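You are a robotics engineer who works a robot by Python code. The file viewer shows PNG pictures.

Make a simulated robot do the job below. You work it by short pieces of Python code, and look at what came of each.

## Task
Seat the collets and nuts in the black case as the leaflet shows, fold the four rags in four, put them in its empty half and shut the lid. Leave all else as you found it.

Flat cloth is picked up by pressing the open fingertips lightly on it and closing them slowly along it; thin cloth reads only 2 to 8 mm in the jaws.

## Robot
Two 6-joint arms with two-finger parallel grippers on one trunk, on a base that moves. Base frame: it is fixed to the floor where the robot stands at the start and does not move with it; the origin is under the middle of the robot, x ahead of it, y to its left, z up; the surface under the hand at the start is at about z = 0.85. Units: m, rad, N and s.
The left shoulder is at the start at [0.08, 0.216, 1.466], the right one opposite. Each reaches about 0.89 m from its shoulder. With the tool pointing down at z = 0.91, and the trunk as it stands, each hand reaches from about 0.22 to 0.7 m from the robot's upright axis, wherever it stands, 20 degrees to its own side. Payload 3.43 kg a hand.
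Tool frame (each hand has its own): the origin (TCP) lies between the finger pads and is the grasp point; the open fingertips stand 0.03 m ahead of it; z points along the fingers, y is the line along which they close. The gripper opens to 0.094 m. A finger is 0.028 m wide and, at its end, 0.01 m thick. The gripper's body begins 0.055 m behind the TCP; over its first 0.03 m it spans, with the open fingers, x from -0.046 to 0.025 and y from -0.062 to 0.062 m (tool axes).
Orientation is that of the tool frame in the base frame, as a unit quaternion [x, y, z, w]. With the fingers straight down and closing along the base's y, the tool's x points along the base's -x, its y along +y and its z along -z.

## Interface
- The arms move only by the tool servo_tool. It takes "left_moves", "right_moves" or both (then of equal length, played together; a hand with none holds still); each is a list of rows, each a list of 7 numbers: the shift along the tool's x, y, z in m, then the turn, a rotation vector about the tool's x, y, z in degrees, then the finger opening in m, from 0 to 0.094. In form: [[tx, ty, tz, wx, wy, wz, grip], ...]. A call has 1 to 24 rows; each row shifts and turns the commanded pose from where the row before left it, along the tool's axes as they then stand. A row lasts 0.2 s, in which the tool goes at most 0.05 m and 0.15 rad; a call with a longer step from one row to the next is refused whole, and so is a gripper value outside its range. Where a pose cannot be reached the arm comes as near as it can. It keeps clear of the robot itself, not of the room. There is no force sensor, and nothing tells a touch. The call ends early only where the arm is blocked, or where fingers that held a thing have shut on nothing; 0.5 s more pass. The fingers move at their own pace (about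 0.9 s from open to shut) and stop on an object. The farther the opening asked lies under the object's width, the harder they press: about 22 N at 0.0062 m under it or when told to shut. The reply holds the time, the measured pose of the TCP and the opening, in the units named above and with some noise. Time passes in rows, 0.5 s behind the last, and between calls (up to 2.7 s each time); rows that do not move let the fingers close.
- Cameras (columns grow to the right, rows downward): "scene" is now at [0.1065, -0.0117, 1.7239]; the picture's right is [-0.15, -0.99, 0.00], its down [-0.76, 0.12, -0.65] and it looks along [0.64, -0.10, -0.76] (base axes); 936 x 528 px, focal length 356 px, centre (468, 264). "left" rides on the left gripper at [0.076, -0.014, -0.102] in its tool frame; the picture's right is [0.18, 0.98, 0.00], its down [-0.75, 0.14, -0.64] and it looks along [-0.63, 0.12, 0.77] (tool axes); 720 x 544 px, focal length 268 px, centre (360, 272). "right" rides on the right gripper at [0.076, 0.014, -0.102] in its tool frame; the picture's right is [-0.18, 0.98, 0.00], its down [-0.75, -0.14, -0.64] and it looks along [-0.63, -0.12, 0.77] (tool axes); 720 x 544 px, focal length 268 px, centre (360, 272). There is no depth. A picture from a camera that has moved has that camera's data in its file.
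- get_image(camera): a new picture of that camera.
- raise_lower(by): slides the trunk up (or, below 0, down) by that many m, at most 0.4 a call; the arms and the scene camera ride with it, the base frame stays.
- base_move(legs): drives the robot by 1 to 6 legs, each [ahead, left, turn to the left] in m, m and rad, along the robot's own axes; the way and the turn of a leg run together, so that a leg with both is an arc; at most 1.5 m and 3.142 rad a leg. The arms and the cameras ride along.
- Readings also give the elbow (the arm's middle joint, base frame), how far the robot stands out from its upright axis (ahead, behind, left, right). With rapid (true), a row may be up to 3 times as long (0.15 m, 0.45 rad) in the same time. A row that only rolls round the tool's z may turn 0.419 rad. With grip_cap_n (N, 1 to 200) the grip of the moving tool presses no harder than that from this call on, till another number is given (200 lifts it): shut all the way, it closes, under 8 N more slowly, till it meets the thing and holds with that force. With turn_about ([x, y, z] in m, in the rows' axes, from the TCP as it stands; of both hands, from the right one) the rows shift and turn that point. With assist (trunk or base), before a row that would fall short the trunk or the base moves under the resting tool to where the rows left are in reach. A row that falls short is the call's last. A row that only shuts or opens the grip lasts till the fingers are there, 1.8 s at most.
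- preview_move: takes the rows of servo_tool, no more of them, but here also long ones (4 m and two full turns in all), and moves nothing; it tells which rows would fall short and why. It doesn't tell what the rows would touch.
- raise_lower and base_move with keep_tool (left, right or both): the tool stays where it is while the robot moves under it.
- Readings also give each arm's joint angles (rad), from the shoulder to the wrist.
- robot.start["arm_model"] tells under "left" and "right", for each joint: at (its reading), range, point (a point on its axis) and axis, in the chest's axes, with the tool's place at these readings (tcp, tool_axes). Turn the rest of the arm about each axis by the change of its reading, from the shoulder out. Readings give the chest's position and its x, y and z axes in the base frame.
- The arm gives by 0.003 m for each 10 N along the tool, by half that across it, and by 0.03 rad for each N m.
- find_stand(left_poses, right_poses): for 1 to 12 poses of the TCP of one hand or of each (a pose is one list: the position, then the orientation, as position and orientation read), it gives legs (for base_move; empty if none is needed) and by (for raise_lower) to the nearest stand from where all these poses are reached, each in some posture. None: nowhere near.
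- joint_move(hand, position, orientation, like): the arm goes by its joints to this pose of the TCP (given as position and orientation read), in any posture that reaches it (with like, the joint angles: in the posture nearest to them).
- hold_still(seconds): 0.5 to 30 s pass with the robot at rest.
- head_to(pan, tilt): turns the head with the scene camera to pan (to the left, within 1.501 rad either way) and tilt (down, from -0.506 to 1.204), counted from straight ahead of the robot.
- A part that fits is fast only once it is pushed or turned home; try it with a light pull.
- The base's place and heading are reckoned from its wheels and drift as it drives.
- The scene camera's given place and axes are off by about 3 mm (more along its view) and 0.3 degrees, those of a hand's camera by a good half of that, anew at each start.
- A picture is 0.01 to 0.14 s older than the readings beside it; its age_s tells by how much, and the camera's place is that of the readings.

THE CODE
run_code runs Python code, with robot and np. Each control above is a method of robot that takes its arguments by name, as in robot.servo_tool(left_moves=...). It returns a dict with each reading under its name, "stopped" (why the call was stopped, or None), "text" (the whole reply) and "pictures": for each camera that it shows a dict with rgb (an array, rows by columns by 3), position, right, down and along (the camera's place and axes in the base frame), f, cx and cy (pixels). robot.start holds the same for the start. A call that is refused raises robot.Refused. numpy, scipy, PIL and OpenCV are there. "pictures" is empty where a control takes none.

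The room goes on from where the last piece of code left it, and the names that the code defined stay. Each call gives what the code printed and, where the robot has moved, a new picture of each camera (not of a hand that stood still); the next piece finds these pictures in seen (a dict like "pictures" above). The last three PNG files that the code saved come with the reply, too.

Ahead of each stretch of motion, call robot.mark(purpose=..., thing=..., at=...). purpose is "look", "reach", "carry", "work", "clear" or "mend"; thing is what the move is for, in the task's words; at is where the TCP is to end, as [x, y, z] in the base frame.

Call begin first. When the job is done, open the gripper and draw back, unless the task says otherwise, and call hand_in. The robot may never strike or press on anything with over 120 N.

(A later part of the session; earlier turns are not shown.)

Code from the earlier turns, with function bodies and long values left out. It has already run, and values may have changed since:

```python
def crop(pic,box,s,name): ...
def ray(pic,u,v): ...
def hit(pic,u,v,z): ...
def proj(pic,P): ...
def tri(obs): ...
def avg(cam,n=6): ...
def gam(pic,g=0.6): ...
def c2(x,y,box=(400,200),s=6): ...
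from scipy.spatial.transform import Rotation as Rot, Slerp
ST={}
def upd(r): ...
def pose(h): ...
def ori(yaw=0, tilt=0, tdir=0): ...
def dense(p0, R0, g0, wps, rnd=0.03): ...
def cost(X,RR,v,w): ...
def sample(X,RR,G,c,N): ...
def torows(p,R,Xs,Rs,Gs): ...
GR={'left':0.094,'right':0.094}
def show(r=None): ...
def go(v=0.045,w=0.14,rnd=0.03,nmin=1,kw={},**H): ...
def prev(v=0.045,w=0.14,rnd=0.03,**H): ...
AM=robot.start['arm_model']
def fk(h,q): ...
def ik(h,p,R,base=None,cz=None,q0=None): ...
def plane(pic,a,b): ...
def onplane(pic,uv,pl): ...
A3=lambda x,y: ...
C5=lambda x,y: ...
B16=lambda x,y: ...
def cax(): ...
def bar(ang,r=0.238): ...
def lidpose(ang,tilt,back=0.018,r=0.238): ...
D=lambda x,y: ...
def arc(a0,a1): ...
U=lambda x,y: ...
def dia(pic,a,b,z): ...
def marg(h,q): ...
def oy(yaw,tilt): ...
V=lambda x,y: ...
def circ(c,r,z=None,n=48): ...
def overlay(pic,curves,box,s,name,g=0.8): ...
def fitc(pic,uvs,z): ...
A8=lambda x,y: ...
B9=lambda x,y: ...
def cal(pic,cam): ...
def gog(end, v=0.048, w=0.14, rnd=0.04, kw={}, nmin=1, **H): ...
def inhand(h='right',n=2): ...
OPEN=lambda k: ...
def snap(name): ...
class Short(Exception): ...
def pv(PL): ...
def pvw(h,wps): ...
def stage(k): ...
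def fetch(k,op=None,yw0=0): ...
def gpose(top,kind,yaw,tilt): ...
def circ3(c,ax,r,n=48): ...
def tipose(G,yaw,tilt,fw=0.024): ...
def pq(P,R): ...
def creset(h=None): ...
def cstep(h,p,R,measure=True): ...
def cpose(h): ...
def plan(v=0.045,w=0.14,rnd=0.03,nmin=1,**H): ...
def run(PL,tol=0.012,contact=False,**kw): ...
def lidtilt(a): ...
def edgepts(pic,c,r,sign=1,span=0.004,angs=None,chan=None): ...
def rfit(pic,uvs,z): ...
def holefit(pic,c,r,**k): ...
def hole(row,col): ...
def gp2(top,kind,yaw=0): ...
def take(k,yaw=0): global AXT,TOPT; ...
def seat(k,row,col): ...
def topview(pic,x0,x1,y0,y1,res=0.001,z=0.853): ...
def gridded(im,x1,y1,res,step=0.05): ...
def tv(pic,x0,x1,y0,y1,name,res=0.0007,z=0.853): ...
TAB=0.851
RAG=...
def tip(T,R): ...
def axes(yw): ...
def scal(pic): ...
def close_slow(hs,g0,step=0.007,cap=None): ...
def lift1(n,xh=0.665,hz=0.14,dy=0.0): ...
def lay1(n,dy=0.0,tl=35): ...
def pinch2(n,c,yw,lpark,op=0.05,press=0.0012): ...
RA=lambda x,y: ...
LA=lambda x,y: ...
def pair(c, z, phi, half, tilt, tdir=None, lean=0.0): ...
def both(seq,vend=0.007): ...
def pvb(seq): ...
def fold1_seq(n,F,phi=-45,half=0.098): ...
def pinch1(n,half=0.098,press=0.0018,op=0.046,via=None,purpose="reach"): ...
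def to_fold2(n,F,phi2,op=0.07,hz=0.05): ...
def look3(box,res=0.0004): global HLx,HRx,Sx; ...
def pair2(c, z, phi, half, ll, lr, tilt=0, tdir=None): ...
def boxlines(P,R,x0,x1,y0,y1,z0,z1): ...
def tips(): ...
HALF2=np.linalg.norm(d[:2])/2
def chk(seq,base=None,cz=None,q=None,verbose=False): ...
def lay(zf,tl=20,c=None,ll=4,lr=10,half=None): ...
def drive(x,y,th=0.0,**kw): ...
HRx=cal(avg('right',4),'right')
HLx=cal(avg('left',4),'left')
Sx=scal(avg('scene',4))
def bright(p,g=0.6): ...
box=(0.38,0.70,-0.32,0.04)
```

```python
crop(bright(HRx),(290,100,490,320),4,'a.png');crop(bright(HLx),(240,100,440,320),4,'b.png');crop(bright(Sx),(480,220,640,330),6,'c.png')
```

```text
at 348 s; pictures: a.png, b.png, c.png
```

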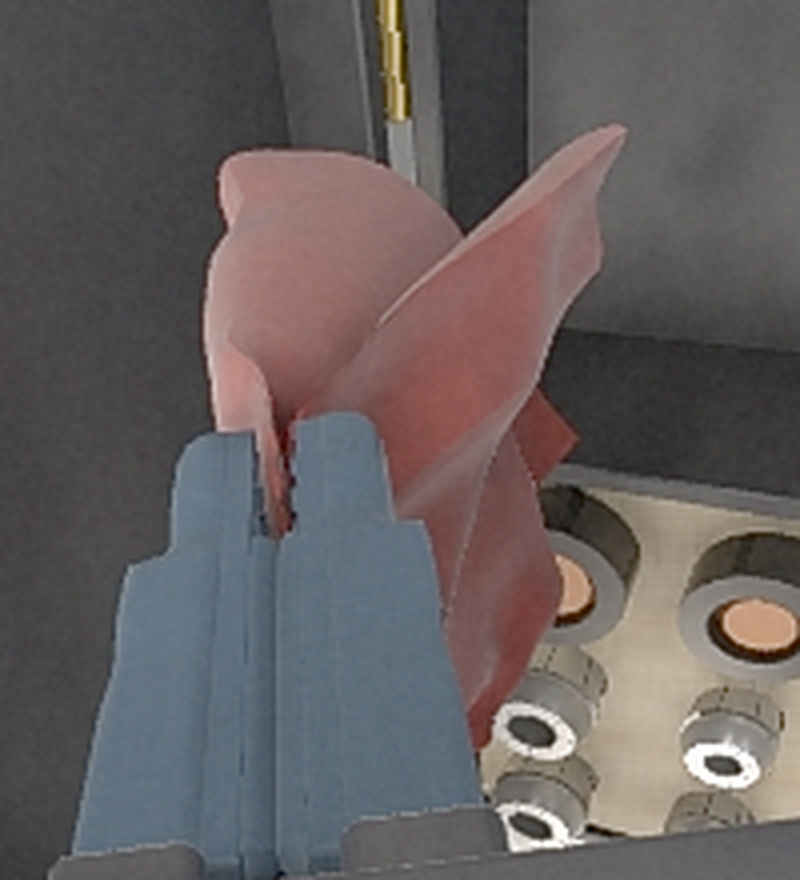

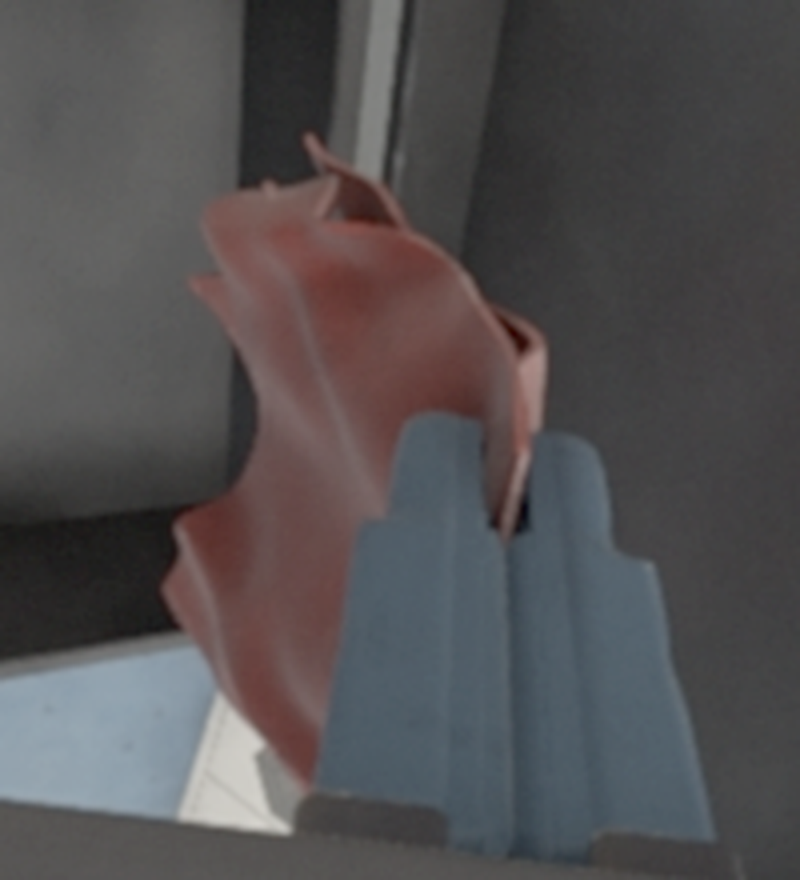

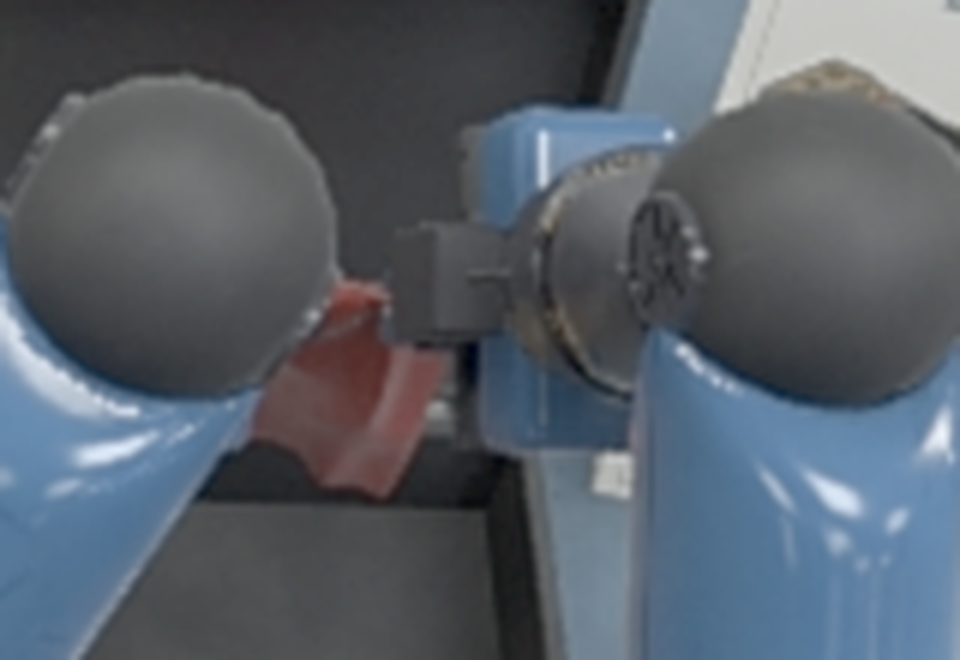

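```python
rp=lambda u,v:(290+u/4,100+v/4);lp=lambda u,v:(240+u/4,100+v/4);sp=lambda u,v:(480+u/6,220+v/6)
print(tri([(HRx,rp(626,128)),(HLx,lp(163,590)),(Sx,sp(386,498))]))
print(tri([(HRx,rp(602,265)),(HLx,lp(175,520)),(Sx,sp(325,486))]))
print(tri([(HRx,rp(580,438)),(HLx,lp(190,282))]))
print(tri([(HRx,rp(560,590)),(HLx,lp(203,215))]))
print(tri([(HRx,rp(225,160)),(HLx,lp(545,345))]))
```

```text
(array([ 0.5758, -0.181 ,  0.9862]), [array([ 1.2, -0.7]), array([0.8, 0.5]), array([-0.3, -0. ])])
(array([ 0.5787, -0.1569,  0.9907]), [array([ 1.1, -1. ]), array([0.9, 1. ]), array([-0.6,  0. ])])
(array([ 0.5871, -0.1038,  0.9788]), [array([ 0.4, -0. ]), array([0.5, 0.1])])
(array([ 0.5836, -0.0785,  1.0054]), [array([ 1.4, -0. ]), array([2. , 0.2])])
(array([ 0.7026, -0.1503,  0.9376]), [array([-4.3,  1.4]), array([-4. , -0.7])])
at 348 s; pictures: none, as the robot has not moved
```

```python
CC=np.array([0.536,-0.149,0.857]);CY=-2.0
def lay(zf,L=0.108,xe=-0.031,tl=25,he=0.022,c=None,ll=4,lr=10,half=None,xs=0.082):
    c=np.array(CC[:2] if c is None else c);u=axes(CY)[0][:2];half=HALF2 if half is None else half
    pts=((0.066,zf+L+0.05,28),(xs,zf+L+0.004,28),(xs-0.030,zf+L-0.016,27),((xs-0.03+xe)/2-0.001,zf+(L-0.016+he)/2,26),(xe,zf+he,tl))
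    return [pair2(c+u*d,z,CY,half,ll,lr,t,CY) for d,z,t in pts]
sq=lay(0.857);print(chk(sq)[0])
H=both(sq,0.006)
for h in H: H[h][1]=(*H[h][1][:2],None,0.012)
robot.mark(purpose="carry",thing="red rag",at=list(map(float,sq[-1]['right'][0])))
go(**H,v=0.026,rnd=0.012);show()
```

```text
[[(np.float64(0.41), np.float64(0.0)), (np.float64(0.38), np.float64(0.0))], [(np.float64(0.56), np.float64(0.0)), (np.float64(0.54), np.float64(0.0))], [(np.float64(0.57), np.float64(0.0)), (np.float64(0.52), np.float64(0.0))], [(np.float64(0.62), np.float64(0.0)), (np.float64(0.52), np.float64(0.0))], [(np.float64(0.68), np.float64(0.0)), (np.float64(0.55), np.float64(0.0))]]
left [ 0.4941 -0.1005  0.907 ] z [ 0.418 -0.087 -0.904] y [ 0.906 -0.029  0.421] w 0.0046 q [-0.941, 0.005, 0.0, 1.648, -0.302, -1.33, -0.648]
right [ 0.4903 -0.1978  0.9091] z [ 0.426  0.155 -0.891] y [-0.904  0.031 -0.427] w 0.0038 q [0.026, -0.414, 0.0, 2.018, 0.183, -1.168, -1.641]
t 351.9 base [0.1184, -0.0084, -0.005] chest [0.1178, -0.007, 1.4655] stopped None
at 352 s; pictures: scene, right, left
```

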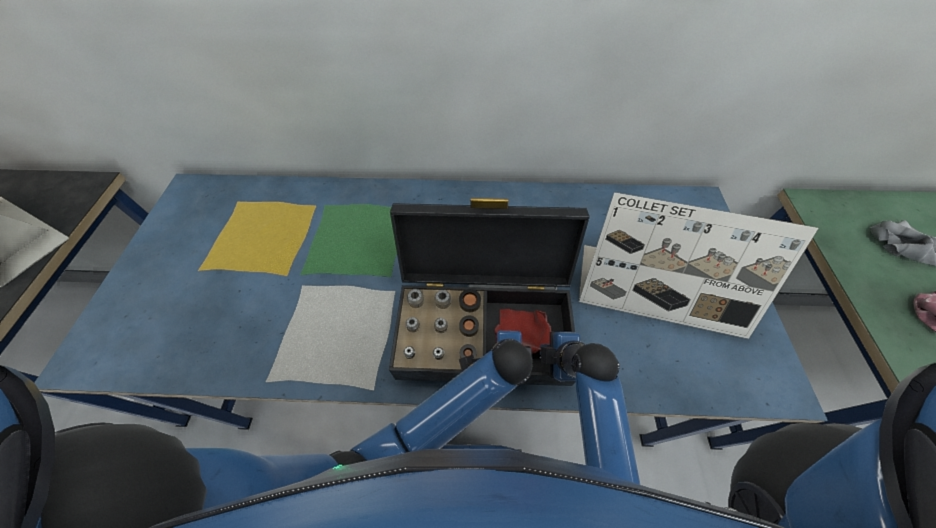

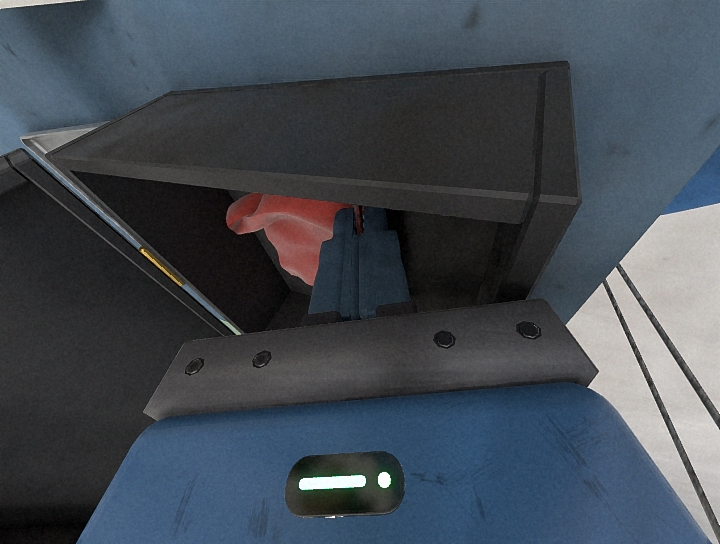

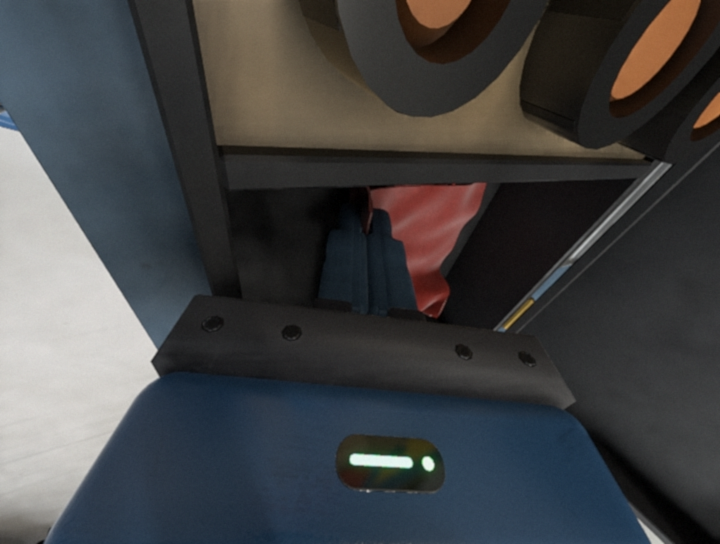

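```python
def look_in(z=0.862,g=0.6,box=(0.42,0.68,-0.29,-0.01)):
    global HRx,HLx,Sx
    HRx=cal(avg('right',3),'right');HLx=cal(avg('left',3),'left');Sx=scal(avg('scene',5))
    tv(bright(Sx,g),*box,'a.png',res=0.00035,z=z);tv(bright(HRx,g),*box,'b.png',res=0.00035,z=z);tv(bright(HLx,g),*box,'c.png',res=0.00035,z=z)
look_in()
crop(bright(HRx),(200,150,440,320),4,'b.png');crop(bright(HLx),(300,160,520,330),4,'c.png')
```

```text
at 352 s; pictures: a.png, b.png, c.png
```

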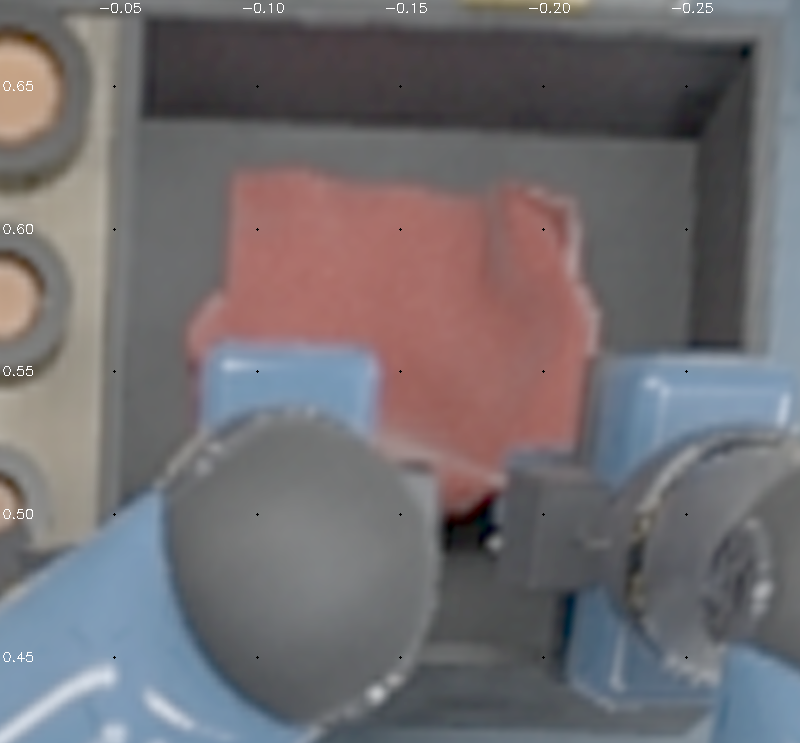

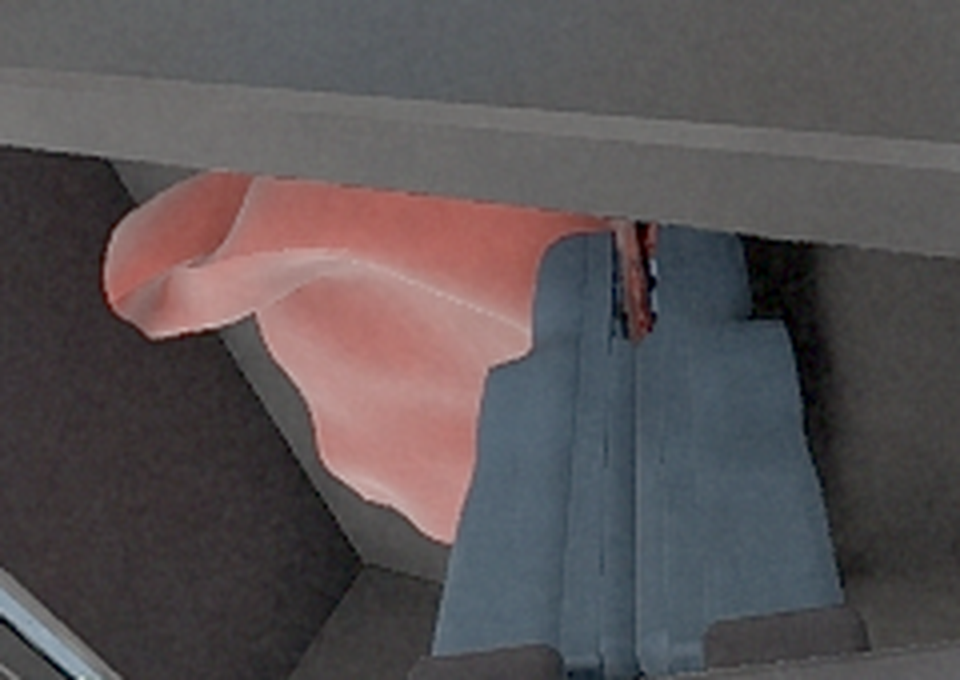

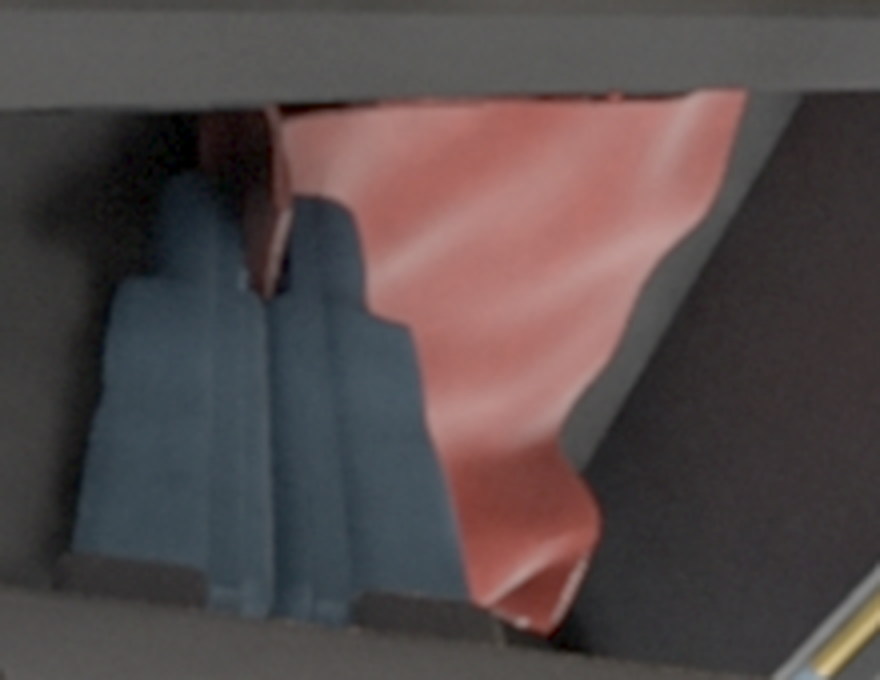

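```python
def fingers(**G):
    r=upd(robot.servo_tool(**{h+'_moves':[[0,0,0,0,0,0,float(g)]] for h,g in G.items()}));GR.update(G);return r
def unlay(zf,xe=-0.031,he=0.022,tl=25,ll=4,lr=10,half=None,c=None,top=0.985):
    c=np.array(CC[:2] if c is None else c);u=axes(CY)[0][:2];half=HALF2 if half is None else half
    return [pair2(c+u*(xe-0.016),zf+he+0.018,CY,half,ll,lr,tl-1,CY),pair2(c+u*(xe-0.03),top,CY,half+0.022,ll,lr,tl-6,CY)]
sq=unlay(0.857)
robot.mark(purpose="clear",thing="red rag",at=list(map(float,sq[-1]['right'][0])))
fingers(left=0.02,right=0.02)
go(**both(sq,0.012),v=0.03,rnd=0.01);show();look_in()
```

```text
left [ 0.4674 -0.0777  1.0152] z [ 0.324 -0.08  -0.943] y [ 0.944 -0.035  0.328] w 0.0205 q [-0.92, -0.005, 0.0, 2.028, -0.215, -1.752, -0.761]
right [ 0.4625 -0.2191  1.0159] z [ 0.327  0.164 -0.931] y [-0.945  0.038 -0.326] w 0.0199 q [0.141, -0.396, 0.0, 2.368, 0.211, -1.66, -1.656]
t 354.2 base [0.1184, -0.0084, -0.005] chest [0.1174, -0.0071, 1.4654] stopped None
at 354 s; pictures: scene, right, left, a.png, b.png, c.png
```

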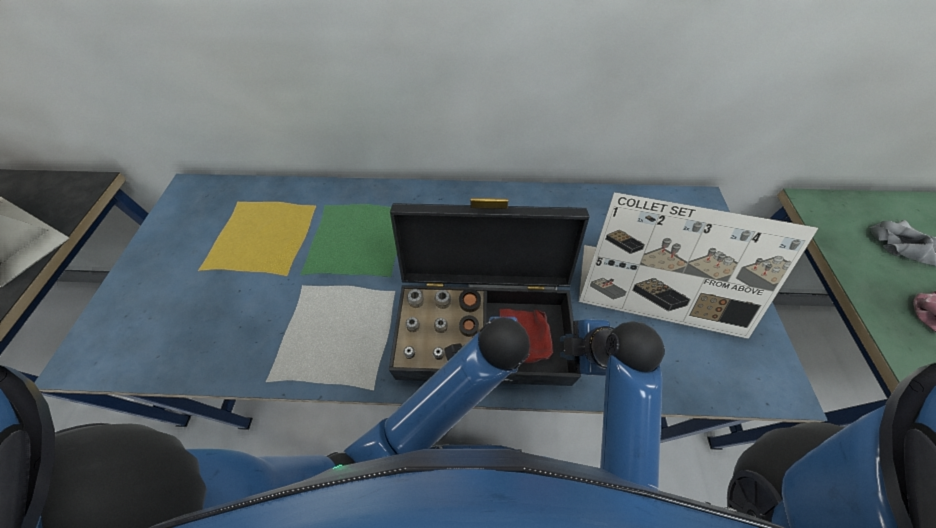

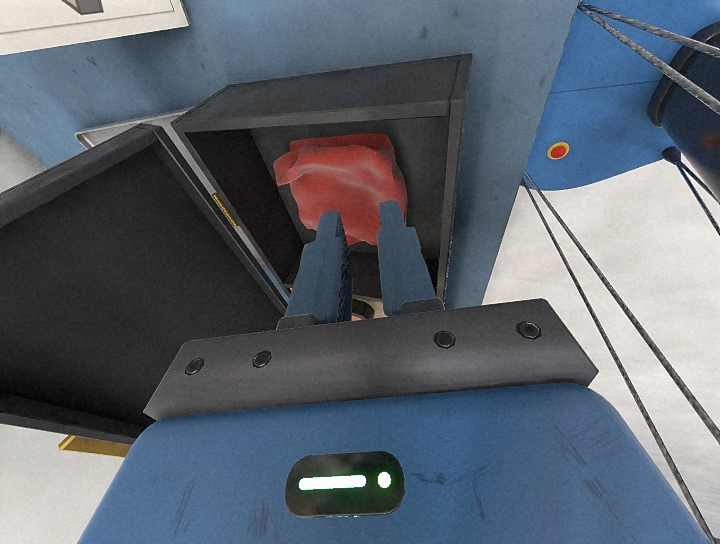

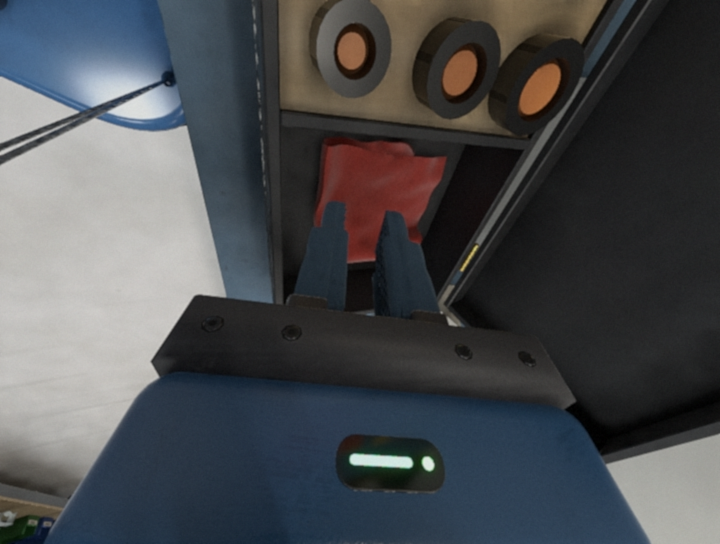

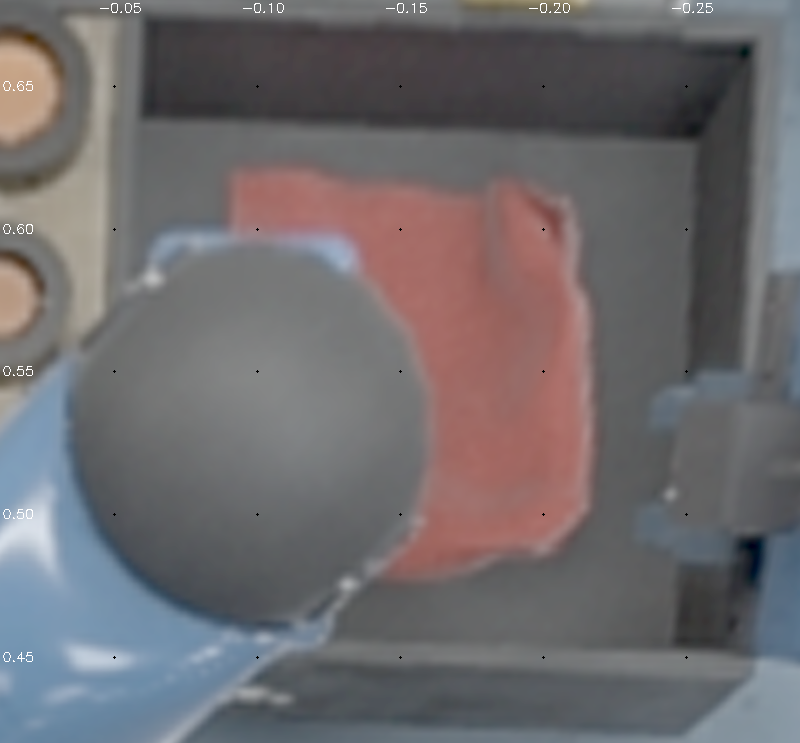

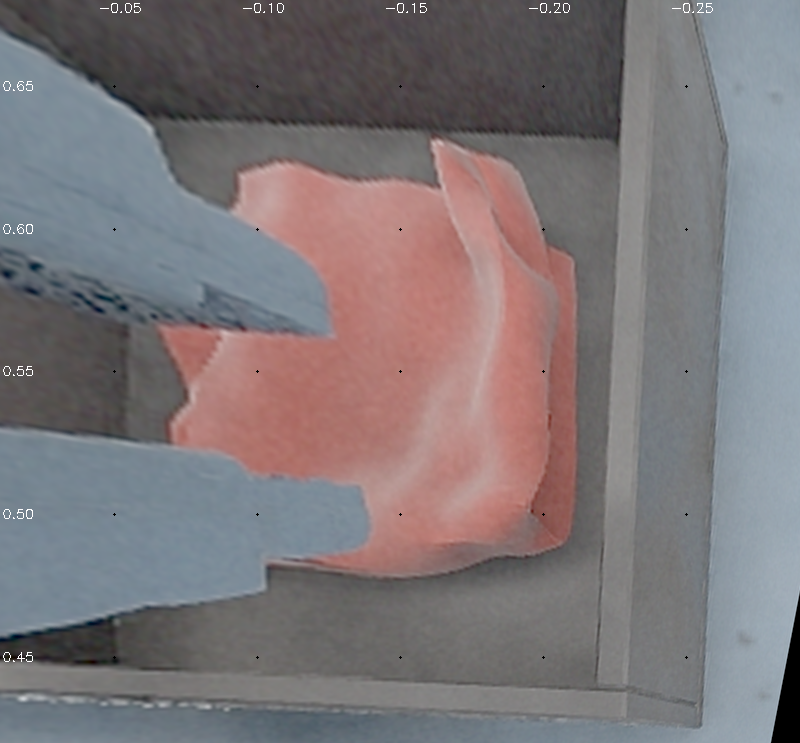

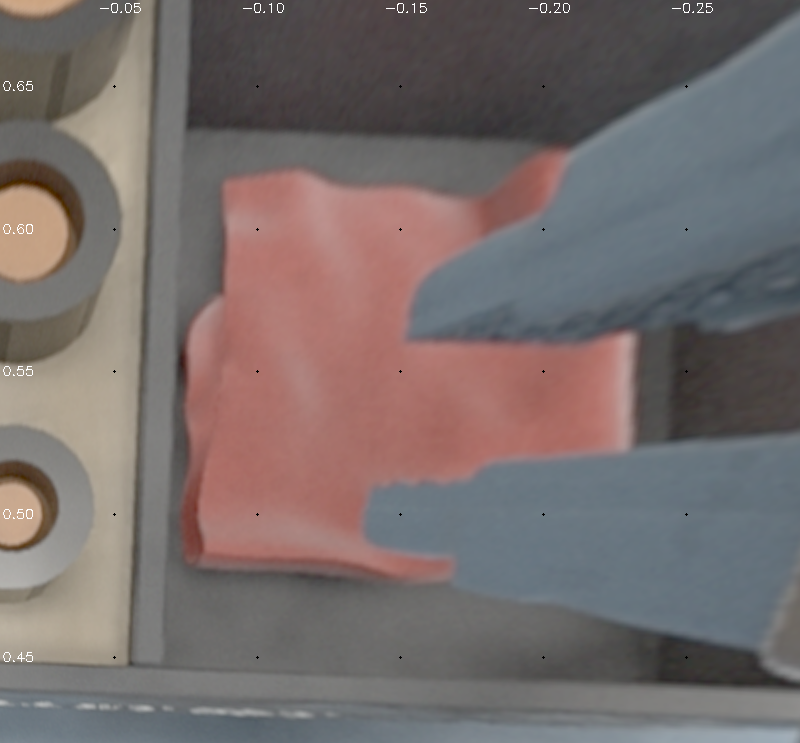

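```python
print(RAG, AM['left']['range'],AM['right']['range'])
def fold1b(n,F,phi=-40,half=0.098,L=0.11,tl=25,he=0.017):
    c,yw=RAG[n];c=np.array(c[:2]);u=axes(phi)[0][:2];F=np.array(F);S=F+0.08*u
    up=[pair(c+(S-c)*0.25,TAB+0.095,yw+(phi-yw)*0.2,half,4,0),pair(S,TAB+L+0.03,phi,half,16,phi+10)]
    down=[pair(F+u*d,TAB+z,phi,half,t,phi) for d,z,t in((0.072,L+0.004,19),(0.04,L-0.018,21),(-0.002,(L-0.018+he)/2,23),(-0.045,he,tl))]
    return up,down
def chk2(seq,base,cz=1.4655,q=None):
    q={h:np.array(ST[h+'_joint angles']) for h in('left','right')} if q is None else dict(q)
    for s in seq:
        t=''
        for h in s:
            qq,e,el=ik(h,s[h][0],s[h][1],base,cz,q[h]);q[h]=qq
            wr=s[h][0]-s[h][1].apply([0,0,0.205]);o=np.array([base[0],base[1],0]);Rb=Rot.from_euler('z',base[2]).inv()
            t+=f"{h[0]} m{marg(h,qq):5.2f} e{e:.3f} wr{np.round(Rb.apply(wr-o),2)} el{np.round(Rb.apply(el-o),2)} q1 {qq[1]:.2f}| "
        print(t)
    return q
Fw=[0.57,0.39];up,down=fold1b('white',Fw)
c,yw=RAG['white']
for b in([0.08,0.30,0],[0.08,0.38,0]):
    print(b);chk2([pair(np.array(c),TAB,yw,0.098,0)]+up+down+[pair2(Fw,TAB,50,0.045,3,10),pair2(Fw,TAB+0.118,47,0.045,3,10)],b)
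```

```text
{'red': (array([0.548, 0.62 ]), -0.9), 'white': (array([0.558, 0.329]), -4.3), 'green': (array([0.859, 0.327]), -2.4), 'yellow': (array([0.868, 0.616]), -4.2)} [[-1.8675, 1.8675], [-1.15192, 2.16421], [0.0, 0.0], [0.03491, 2.56563], [-2.86234, 2.86234], [-2.00713, 2.00713], [-3.00197, 3.00197]] [[-1.8675, 1.8675], [-1.15192, 2.16421], [0.0, 0.0], [0.03491, 2.56563], [-2.86234, 2.86234], [-2.00713, 2.00713], [-3.00197, 3.00197]]
[0.08, 0.3, 0]
l m 0.41 e0.000 wr[0.49 0.13 1.09] el[[0.08 0.22 1.57]
 [0.08 0.22 1.47]
 [0.1  0.21 1.36]
 [0.17 0.19 1.11]
 [0.27 0.17 1.08]
 [0.49 0.13 1.09]
 [0.49 0.13 1.02]] q1 0.17| r m 0.41 e0.000 wr[ 0.47 -0.07  1.09] el[[ 0.08 -0.22  1.57]
 [ 0.08 -0.22  1.47]
 [ 0.1  -0.21  1.36]
 [ 0.17 -0.18  1.12]
 [ 0.27 -0.14  1.08]
 [ 0.47 -0.07  1.09]
 [ 0.47 -0.07  1.02]] q1 0.17| 
l m 0.20 e0.000 wr[0.5  0.13 1.18] el[[0.08 0.22 1.57]
 [0.08 0.22 1.47]
 [0.1  0.21 1.36]
 [0.19 0.19 1.12]
 [0.3  0.17 1.12]
 [0.5  0.13 1.18]
 [0.5  0.13 1.11]] q1 0.22| r m 0.18 e0.000 wr[ 0.46 -0.06  1.18] el[[ 0.08 -0.22  1.57]
 [ 0.08 -0.22  1.47]
 [ 0.1  -0.21  1.36]
 [ 0.17 -0.18  1.11]
 [ 0.27 -0.14  1.11]
 [ 0.46 -0.06  1.18]
 [ 0.47 -0.06  1.11]] q1 0.17| 
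l m 0.35 e0.000 wr[0.56 0.15 1.22] el[[0.08 0.22 1.57]
 [0.08 0.22 1.47]
 [0.12 0.21 1.37]
 [0.25 0.19 1.14]
 [0.36 0.18 1.14]
 [0.56 0.15 1.22]
 [0.57 0.14 1.15]] q1 0.39| r m 0.15 e0.000 wr[ 0.43 -0.    1.22] el[[ 0.08 -0.22  1.57]
 [ 0.08 -0.22  1.47]
 [ 0.1  -0.2   1.36]
 [ 0.17 -0.16  1.12]
 [ 0.26 -0.11  1.13]
 [ 0.43 -0.    1.22]
 [ 0.45 -0.01  1.15]] q1 0.20| 
l m 0.44 e0.000 wr[0.55 0.17 1.19] el[[0.08 0.22 1.57]
 [0.08 0.22 1.47]
 [0.12 0.21 1.36]
 [0.24 0.2  1.14]
 [0.34 0.19 1.13]
 [0.55 0.17 1.19]
 [0.57 0.15 1.12]] q1 0.34| r m 0.20 e0.000 wr[0.42 0.02 1.19] el[[ 0.08 -0.22  1.57]
 [ 0.08 -0.22  1.47]
 [ 0.1  -0.2   1.36]
 [ 0.17 -0.16  1.12]
 [ 0.26 -0.1   1.12]
 [ 0.42  0.02  1.19]
 [ 0.44  0.    1.12]] q1 0.19| 
l m 0.49 e0.000 wr[0.52 0.19 1.16] el[[0.08 0.22 1.57]
 [0.08 0.22 1.47]
 [0.11 0.21 1.36]
 [0.2  0.21 1.12]
 [0.31 0.2  1.11]
 [0.52 0.19 1.16]
 [0.54 0.18 1.1 ]] q1 0.24| r m 0.25 e0.000 wr[0.39 0.04 1.16] el[[ 0.08 -0.22  1.57]
 [ 0.08 -0.22  1.47]
 [ 0.09 -0.21  1.36]
 [ 0.15 -0.16  1.11]
 [ 0.23 -0.09  1.1 ]
 [ 0.39  0.04  1.16]
 [ 0.41  0.03  1.1 ]] q1 0.15| 
l m 0.59 e0.000 wr[0.48 0.23 1.12] el[[0.08 0.22 1.57]
 [0.08 0.22 1.47]
 [0.09 0.22 1.36]
 [0.16 0.22 1.11]
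 [0.27 0.22 1.09]
 [0.48 0.23 1.12]
 [0.5  0.21 1.06]] q1 0.13| r m 0.32 e0.000 wr[0.36 0.08 1.12] el[[ 0.08 -0.22  1.57]
 [ 0.08 -0.22  1.47]
 [ 0.09 -0.21  1.36]
 [ 0.14 -0.16  1.11]
 [ 0.21 -0.08  1.09]
 [ 0.36  0.08  1.12]
 [ 0.38  0.06  1.06]] q1 0.12| 
l m 0.58 e0.000 wr[0.44 0.26 1.08] el[[0.08 0.22 1.57]
 [0.08 0.22 1.47]
 [0.08 0.22 1.36]
 [0.13 0.22 1.1 ]
 [0.23 0.23 1.07]
 [0.44 0.26 1.08]
 [0.47 0.24 1.02]] q1 0.03| r m 0.39 e0.000 wr[0.32 0.11 1.08] el[[ 0.08 -0.22  1.57]
 [ 0.08 -0.22  1.47]
 [ 0.09 -0.2   1.36]
 [ 0.13 -0.15  1.11]
 [ 0.19 -0.07  1.08]
 [ 0.32  0.11  1.08]
 [ 0.34  0.09  1.02]] q1 0.13| 
l m 0.43 e0.000 wr[0.45 0.13 1.09] el[[0.08 0.22 1.57]
 [0.08 0.22 1.47]
 [0.09 0.21 1.36]
 [0.14 0.2  1.11]
 [0.24 0.18 1.07]
 [0.45 0.13 1.09]
 [0.45 0.12 1.02]] q1 0.06| r m 0.41 e0.000 wr[0.56 0.03 1.08] el[[ 0.08 -0.22  1.57]
 [ 0.08 -0.22  1.47]
 [ 0.13 -0.19  1.38]
 [ 0.29 -0.11  1.19]
 [ 0.37 -0.06  1.13]
 [ 0.56  0.03  1.08]
 [ 0.55  0.04  1.02]] q1 0.60| 
l m 0.06 e0.000 wr[0.45 0.13 1.2 ] el[[0.08 0.22 1.57]
 [0.08 0.22 1.47]
 [0.09 0.21 1.36]
 [0.15 0.2  1.11]
 [0.26 0.17 1.12]
 [0.45 0.13 1.2 ]
 [0.45 0.13 1.13]] q1 0.10| r m 0.17 e0.000 wr[0.55 0.03 1.2 ] el[[ 0.08 -0.22  1.57]
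 [ 0.08 -0.22  1.47]
 [ 0.13 -0.19  1.37]
 [ 0.27 -0.12  1.17]
 [ 0.37 -0.07  1.16]
 [ 0.55  0.03  1.2 ]
 [ 0.54  0.04  1.13]] q1 0.53| 
[0.08, 0.38, 0]
l m 0.43 e0.000 wr[0.49 0.05 1.09] el[[0.08 0.22 1.57]
 [0.08 0.22 1.47]
 [0.1  0.21 1.36]
 [0.19 0.17 1.12]
 [0.29 0.13 1.09]
 [0.49 0.05 1.09]
 [0.49 0.05 1.02]] q1 0.24| r m 0.39 e0.000 wr[ 0.47 -0.15  1.09] el[[ 0.08 -0.22  1.57]
 [ 0.08 -0.22  1.47]
 [ 0.09 -0.21  1.36]
 [ 0.16 -0.2   1.11]
 [ 0.26 -0.19  1.08]
 [ 0.47 -0.15  1.09]
 [ 0.47 -0.15  1.02]] q1 0.11| 
l m 0.22 e0.000 wr[0.5  0.05 1.18] el[[0.08 0.22 1.57]
 [0.08 0.22 1.47]
 [0.11 0.2  1.36]
 [0.21 0.16 1.13]
 [0.31 0.12 1.12]
 [0.5  0.05 1.18]
 [0.5  0.05 1.11]] q1 0.28| r m 0.16 e0.000 wr[ 0.46 -0.14  1.18] el[[ 0.08 -0.22  1.57]
 [ 0.08 -0.22  1.47]
 [ 0.09 -0.21  1.36]
 [ 0.15 -0.2   1.11]
 [ 0.26 -0.18  1.11]
 [ 0.46 -0.14  1.18]
 [ 0.47 -0.14  1.11]] q1 0.11| 
l m 0.39 e0.000 wr[0.56 0.07 1.22] el[[0.08 0.22 1.57]
 [0.08 0.22 1.47]
 [0.12 0.2  1.37]
 [0.26 0.16 1.15]
 [0.36 0.13 1.15]
 [0.56 0.07 1.22]
 [0.57 0.06 1.15]] q1 0.44| r m 0.16 e0.000 wr[ 0.43 -0.08  1.22] el[[ 0.08 -0.22  1.57]
 [ 0.08 -0.22  1.47]
 [ 0.09 -0.21  1.36]
 [ 0.15 -0.19  1.11]
 [ 0.25 -0.15  1.12]
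 [ 0.43 -0.08  1.22]
 [ 0.45 -0.09  1.15]] q1 0.11| 
l m 0.49 e0.000 wr[0.55 0.09 1.19] el[[0.08 0.22 1.57]
 [0.08 0.22 1.47]
 [0.12 0.2  1.36]
 [0.24 0.17 1.14]
 [0.35 0.14 1.13]
 [0.55 0.09 1.19]
 [0.57 0.07 1.12]] q1 0.38| r m 0.23 e0.000 wr[ 0.42 -0.06  1.19] el[[ 0.08 -0.22  1.57]
 [ 0.08 -0.22  1.47]
 [ 0.09 -0.21  1.36]
 [ 0.14 -0.19  1.11]
 [ 0.24 -0.14  1.11]
 [ 0.42 -0.06  1.19]
 [ 0.44 -0.08  1.12]] q1 0.08| 
l m 0.54 e0.000 wr[0.52 0.11 1.16] el[[0.08 0.22 1.57]
 [0.08 0.22 1.47]
 [0.11 0.21 1.36]
 [0.21 0.19 1.13]
 [0.31 0.16 1.11]
 [0.52 0.11 1.16]
 [0.54 0.1  1.1 ]] q1 0.27| r m 0.28 e0.000 wr[ 0.39 -0.04  1.16] el[[ 0.08 -0.22  1.57]
 [ 0.08 -0.22  1.47]
 [ 0.08 -0.21  1.36]
 [ 0.12 -0.19  1.1 ]
 [ 0.21 -0.14  1.1 ]
 [ 0.39 -0.04  1.16]
 [ 0.41 -0.05  1.1 ]] q1 0.03| 
l m 0.64 e0.000 wr[0.48 0.15 1.12] el[[0.08 0.22 1.57]
 [0.08 0.22 1.47]
 [0.09 0.21 1.36]
 [0.17 0.2  1.11]
 [0.27 0.18 1.09]
 [0.48 0.15 1.12]
 [0.5  0.13 1.06]] q1 0.14| r m 0.36 e0.000 wr[ 0.36 -0.    1.12] el[[ 0.08 -0.22  1.57]
 [ 0.08 -0.22  1.47]
 [ 0.08 -0.22  1.36]
 [ 0.1  -0.2   1.1 ]
 [ 0.19 -0.13  1.08]
 [ 0.36 -0.    1.12]
 [ 0.38 -0.02  1.06]] q1 -0.03| 
l m 0.75 e0.000 wr[0.44 0.18 1.08] el[[0.08 0.22 1.57]
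 [0.08 0.22 1.47]
 [0.08 0.22 1.36]
 [0.13 0.21 1.1 ]
 [0.23 0.2  1.07]
 [0.44 0.18 1.08]
 [0.47 0.16 1.02]] q1 0.02| r m 0.42 e0.000 wr[0.32 0.03 1.08] el[[ 0.08 -0.22  1.57]
 [ 0.08 -0.22  1.47]
 [ 0.08 -0.22  1.36]
 [ 0.09 -0.2   1.1 ]
 [ 0.17 -0.13  1.07]
 [ 0.32  0.03  1.08]
 [ 0.34  0.01  1.02]] q1 -0.05| 
l m 0.45 e0.000 wr[0.45 0.05 1.09] el[[0.08 0.22 1.57]
 [0.08 0.22 1.47]
 [0.09 0.21 1.36]
 [0.16 0.18 1.11]
 [0.25 0.14 1.08]
 [0.45 0.05 1.09]
 [0.45 0.04 1.02]] q1 0.13| r m 0.46 e0.000 wr[ 0.56 -0.05  1.08] el[[ 0.08 -0.22  1.57]
 [ 0.08 -0.22  1.47]
 [ 0.13 -0.2   1.37]
 [ 0.26 -0.15  1.16]
 [ 0.35 -0.12  1.11]
 [ 0.56 -0.05  1.08]
 [ 0.55 -0.04  1.02]] q1 0.46| 
l m 0.09 e0.000 wr[0.45 0.05 1.2 ] el[[0.08 0.22 1.57]
 [0.08 0.22 1.47]
 [0.1  0.21 1.36]
 [0.17 0.18 1.11]
 [0.27 0.13 1.12]
 [0.45 0.05 1.2 ]
 [0.45 0.05 1.13]] q1 0.17| r m 0.09 e0.000 wr[ 0.55 -0.05  1.2 ] el[[ 0.08 -0.22  1.57]
 [ 0.08 -0.22  1.47]
 [ 0.12 -0.2   1.37]
 [ 0.26 -0.15  1.15]
 [ 0.36 -0.12  1.14]
 [ 0.55 -0.05  1.2 ]
 [ 0.54 -0.04  1.13]] q1 0.43|
at 354 s; pictures: none, as the robot has not moved
```

```python
def rel(seq,base,cz=None):
    b=ST['robot x, y, heading'];R0=Rot.from_euler('z',b[2]);R1=Rot.from_euler('z',base[2]);D=R0*R1.inv()
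    dz=0 if cz is None else ST['chest position'][2]-cz
    return [{h:(D.apply(s[h][0]-[base[0],base[1],0])+[b[0],b[1],dz],D*s[h][1]) for h in s} for s in seq]
Fw=[0.572,0.39];up,down=fold1b('white',Fw)
c,yw=RAG['white']
full=[pair(np.array(c),TAB,yw,0.098,0)]+up+down+[pair(Fw,TAB+0.07,5,0.08,0,lean=2),pair2(Fw,TAB,50,0.045,3,10),pair2(Fw,TAB+0.118,47,0.045,3,10)]
for b in([0.08,0.30,0],[0.08,0.36,0],[0.065,0.33,0]):
    print(b,pvb(rel(full,b)))
```

```text
[0.08, 0.3, 0] every row is in reach
[0.08, 0.36, 0] every row is in reach
[0.065, 0.33, 0] every row is in reach
at 354 s; pictures: scene
```

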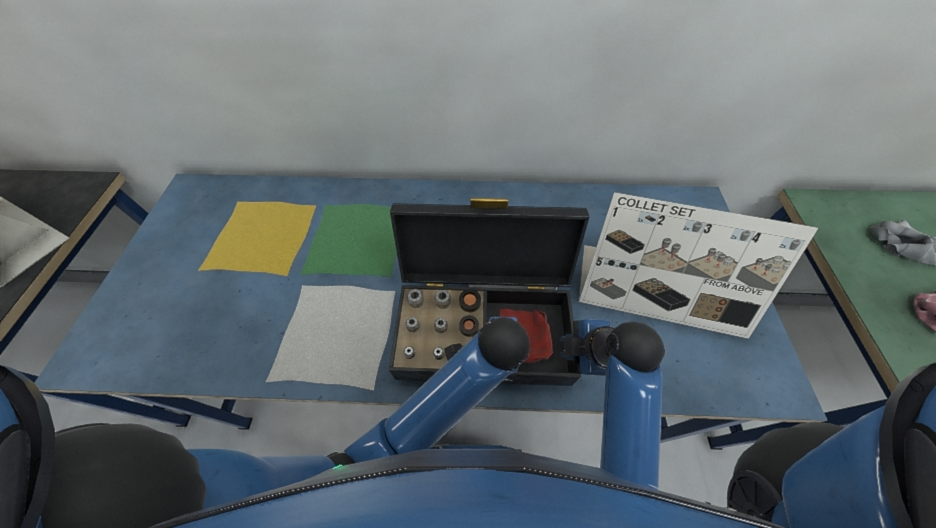

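```python
robot.mark(purpose="reach",thing="white rag",at=[0.55,0.231,0.88])
drive(0.075,0.335,0.0);show()
look3((0.38,0.76,0.12,0.54),res=0.0005)
```

```text
base [0.0725, 0.336, 0.003] None
left [0.4242 0.2649 1.0147] z [ 0.322 -0.076 -0.944] y [ 0.946 -0.025  0.325] w 0.0205 q [-0.922, -0.003, 0.0, 2.026, -0.215, -1.752, -0.759]
right [0.4208 0.1241 1.0149] z [ 0.322  0.167 -0.932] y [-0.946  0.028 -0.322] w 0.0199 q [0.141, -0.394, 0.0, 2.367, 0.211, -1.66, -1.655]
t 356.9 base [0.0725, 0.336, 0.003] chest [0.074, 0.3318, 1.4654] stopped None
at 357 s; pictures: scene, right, left, a.png, b.png, c.png
```

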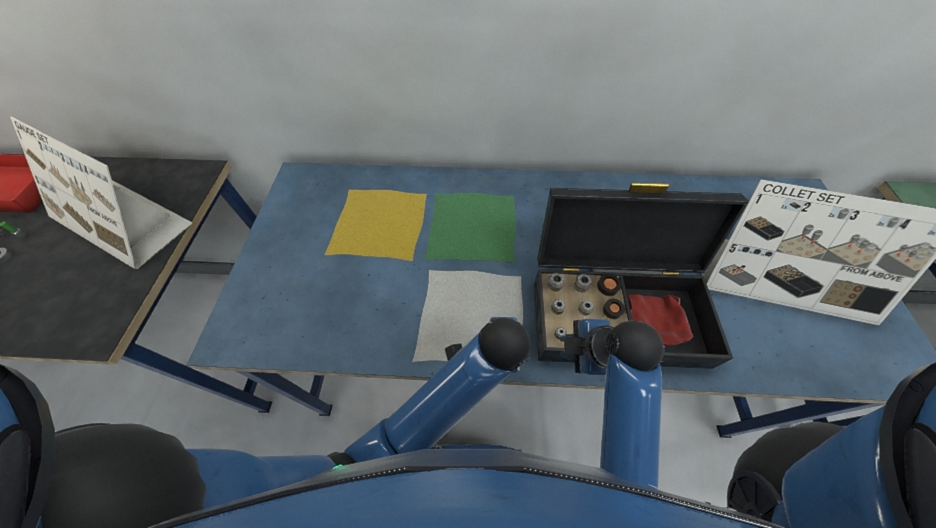

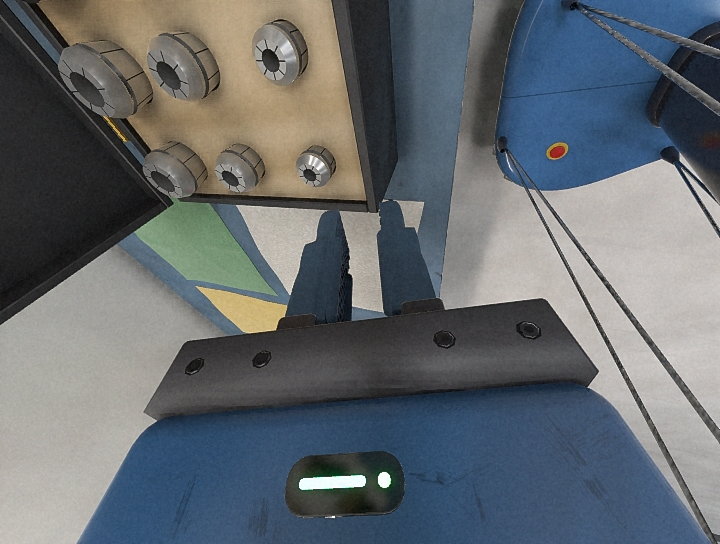

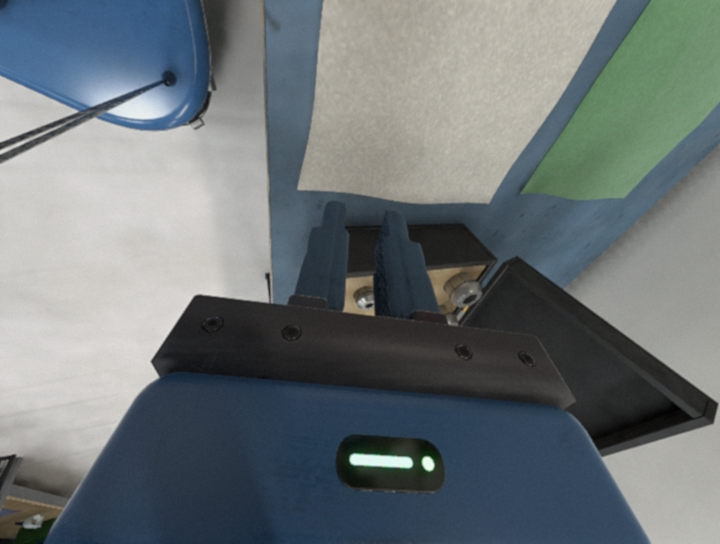

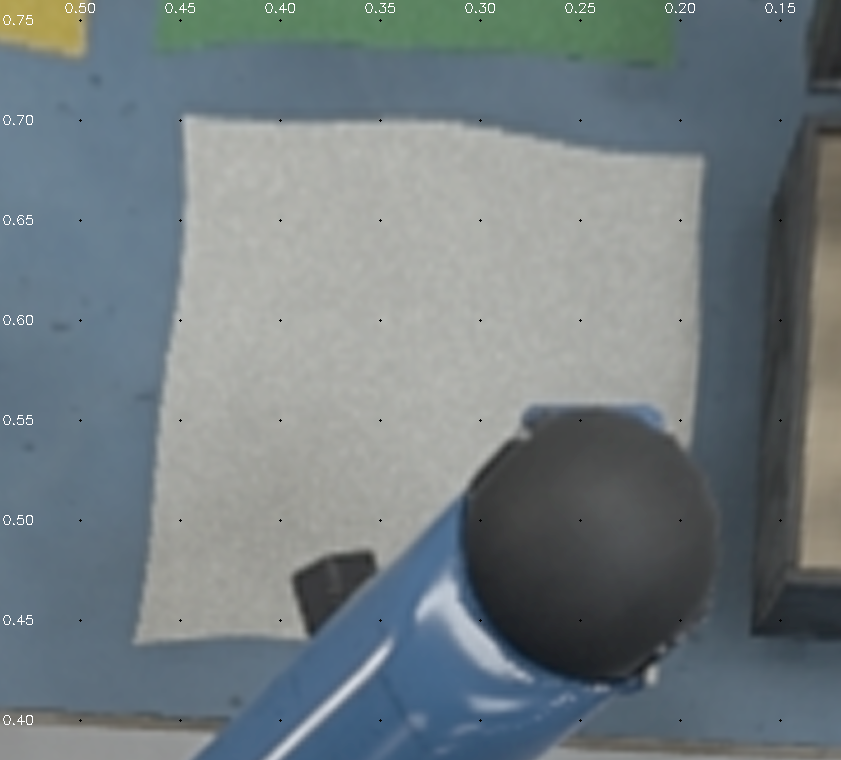

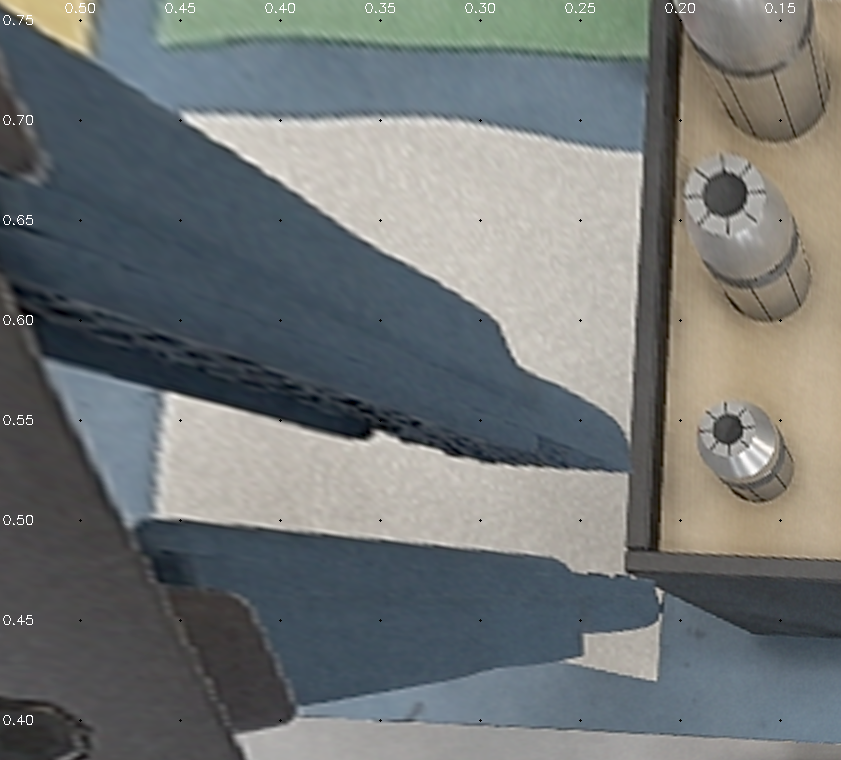

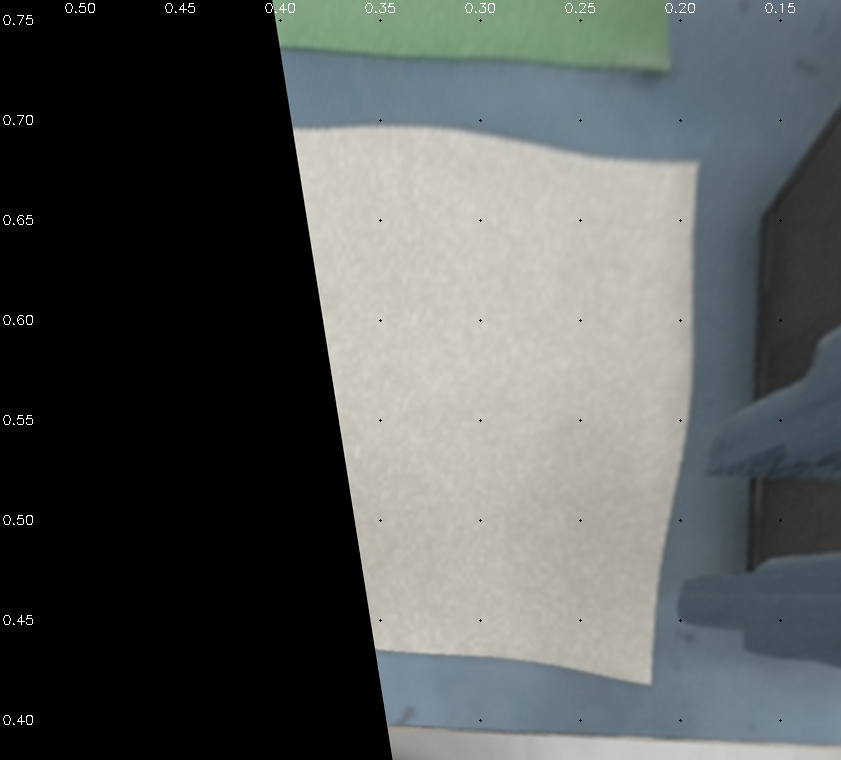

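```python
RAG['white']=(np.array([0.564,0.331]),-4.6)
V=pair([0.50,0.315],0.975,-4,0.09,10,0,lean=3)
pinch1('white',via={h:[(*V[h],0.04)] for h in V});show()
```

```text
press {'left': array([-0.0009,  0.0019,  0.0024]), 'right': array([-0.0002,  0.0016,  0.0026])}
closed [0.0025, 0.0047] None
left [0.5714 0.4298 0.8816] z [ 0.006 -0.    -1.   ] y [ 0.997 -0.081  0.006] w 0.0025 q [-0.284, 0.23, 0.0, 1.349, 0.0, -1.573, -1.37]
right [0.5559 0.2356 0.8823] z [ 0.004  0.001 -1.   ] y [-0.997  0.078 -0.004] w 0.0047 q [-0.276, 0.176, 0.0, 1.422, 0.0, -1.595, -1.211]
t 362.9 base [0.0724, 0.3363, 0.003] chest [0.0717, 0.3346, 1.4655] stopped None
at 363 s; pictures: scene, right, left
```

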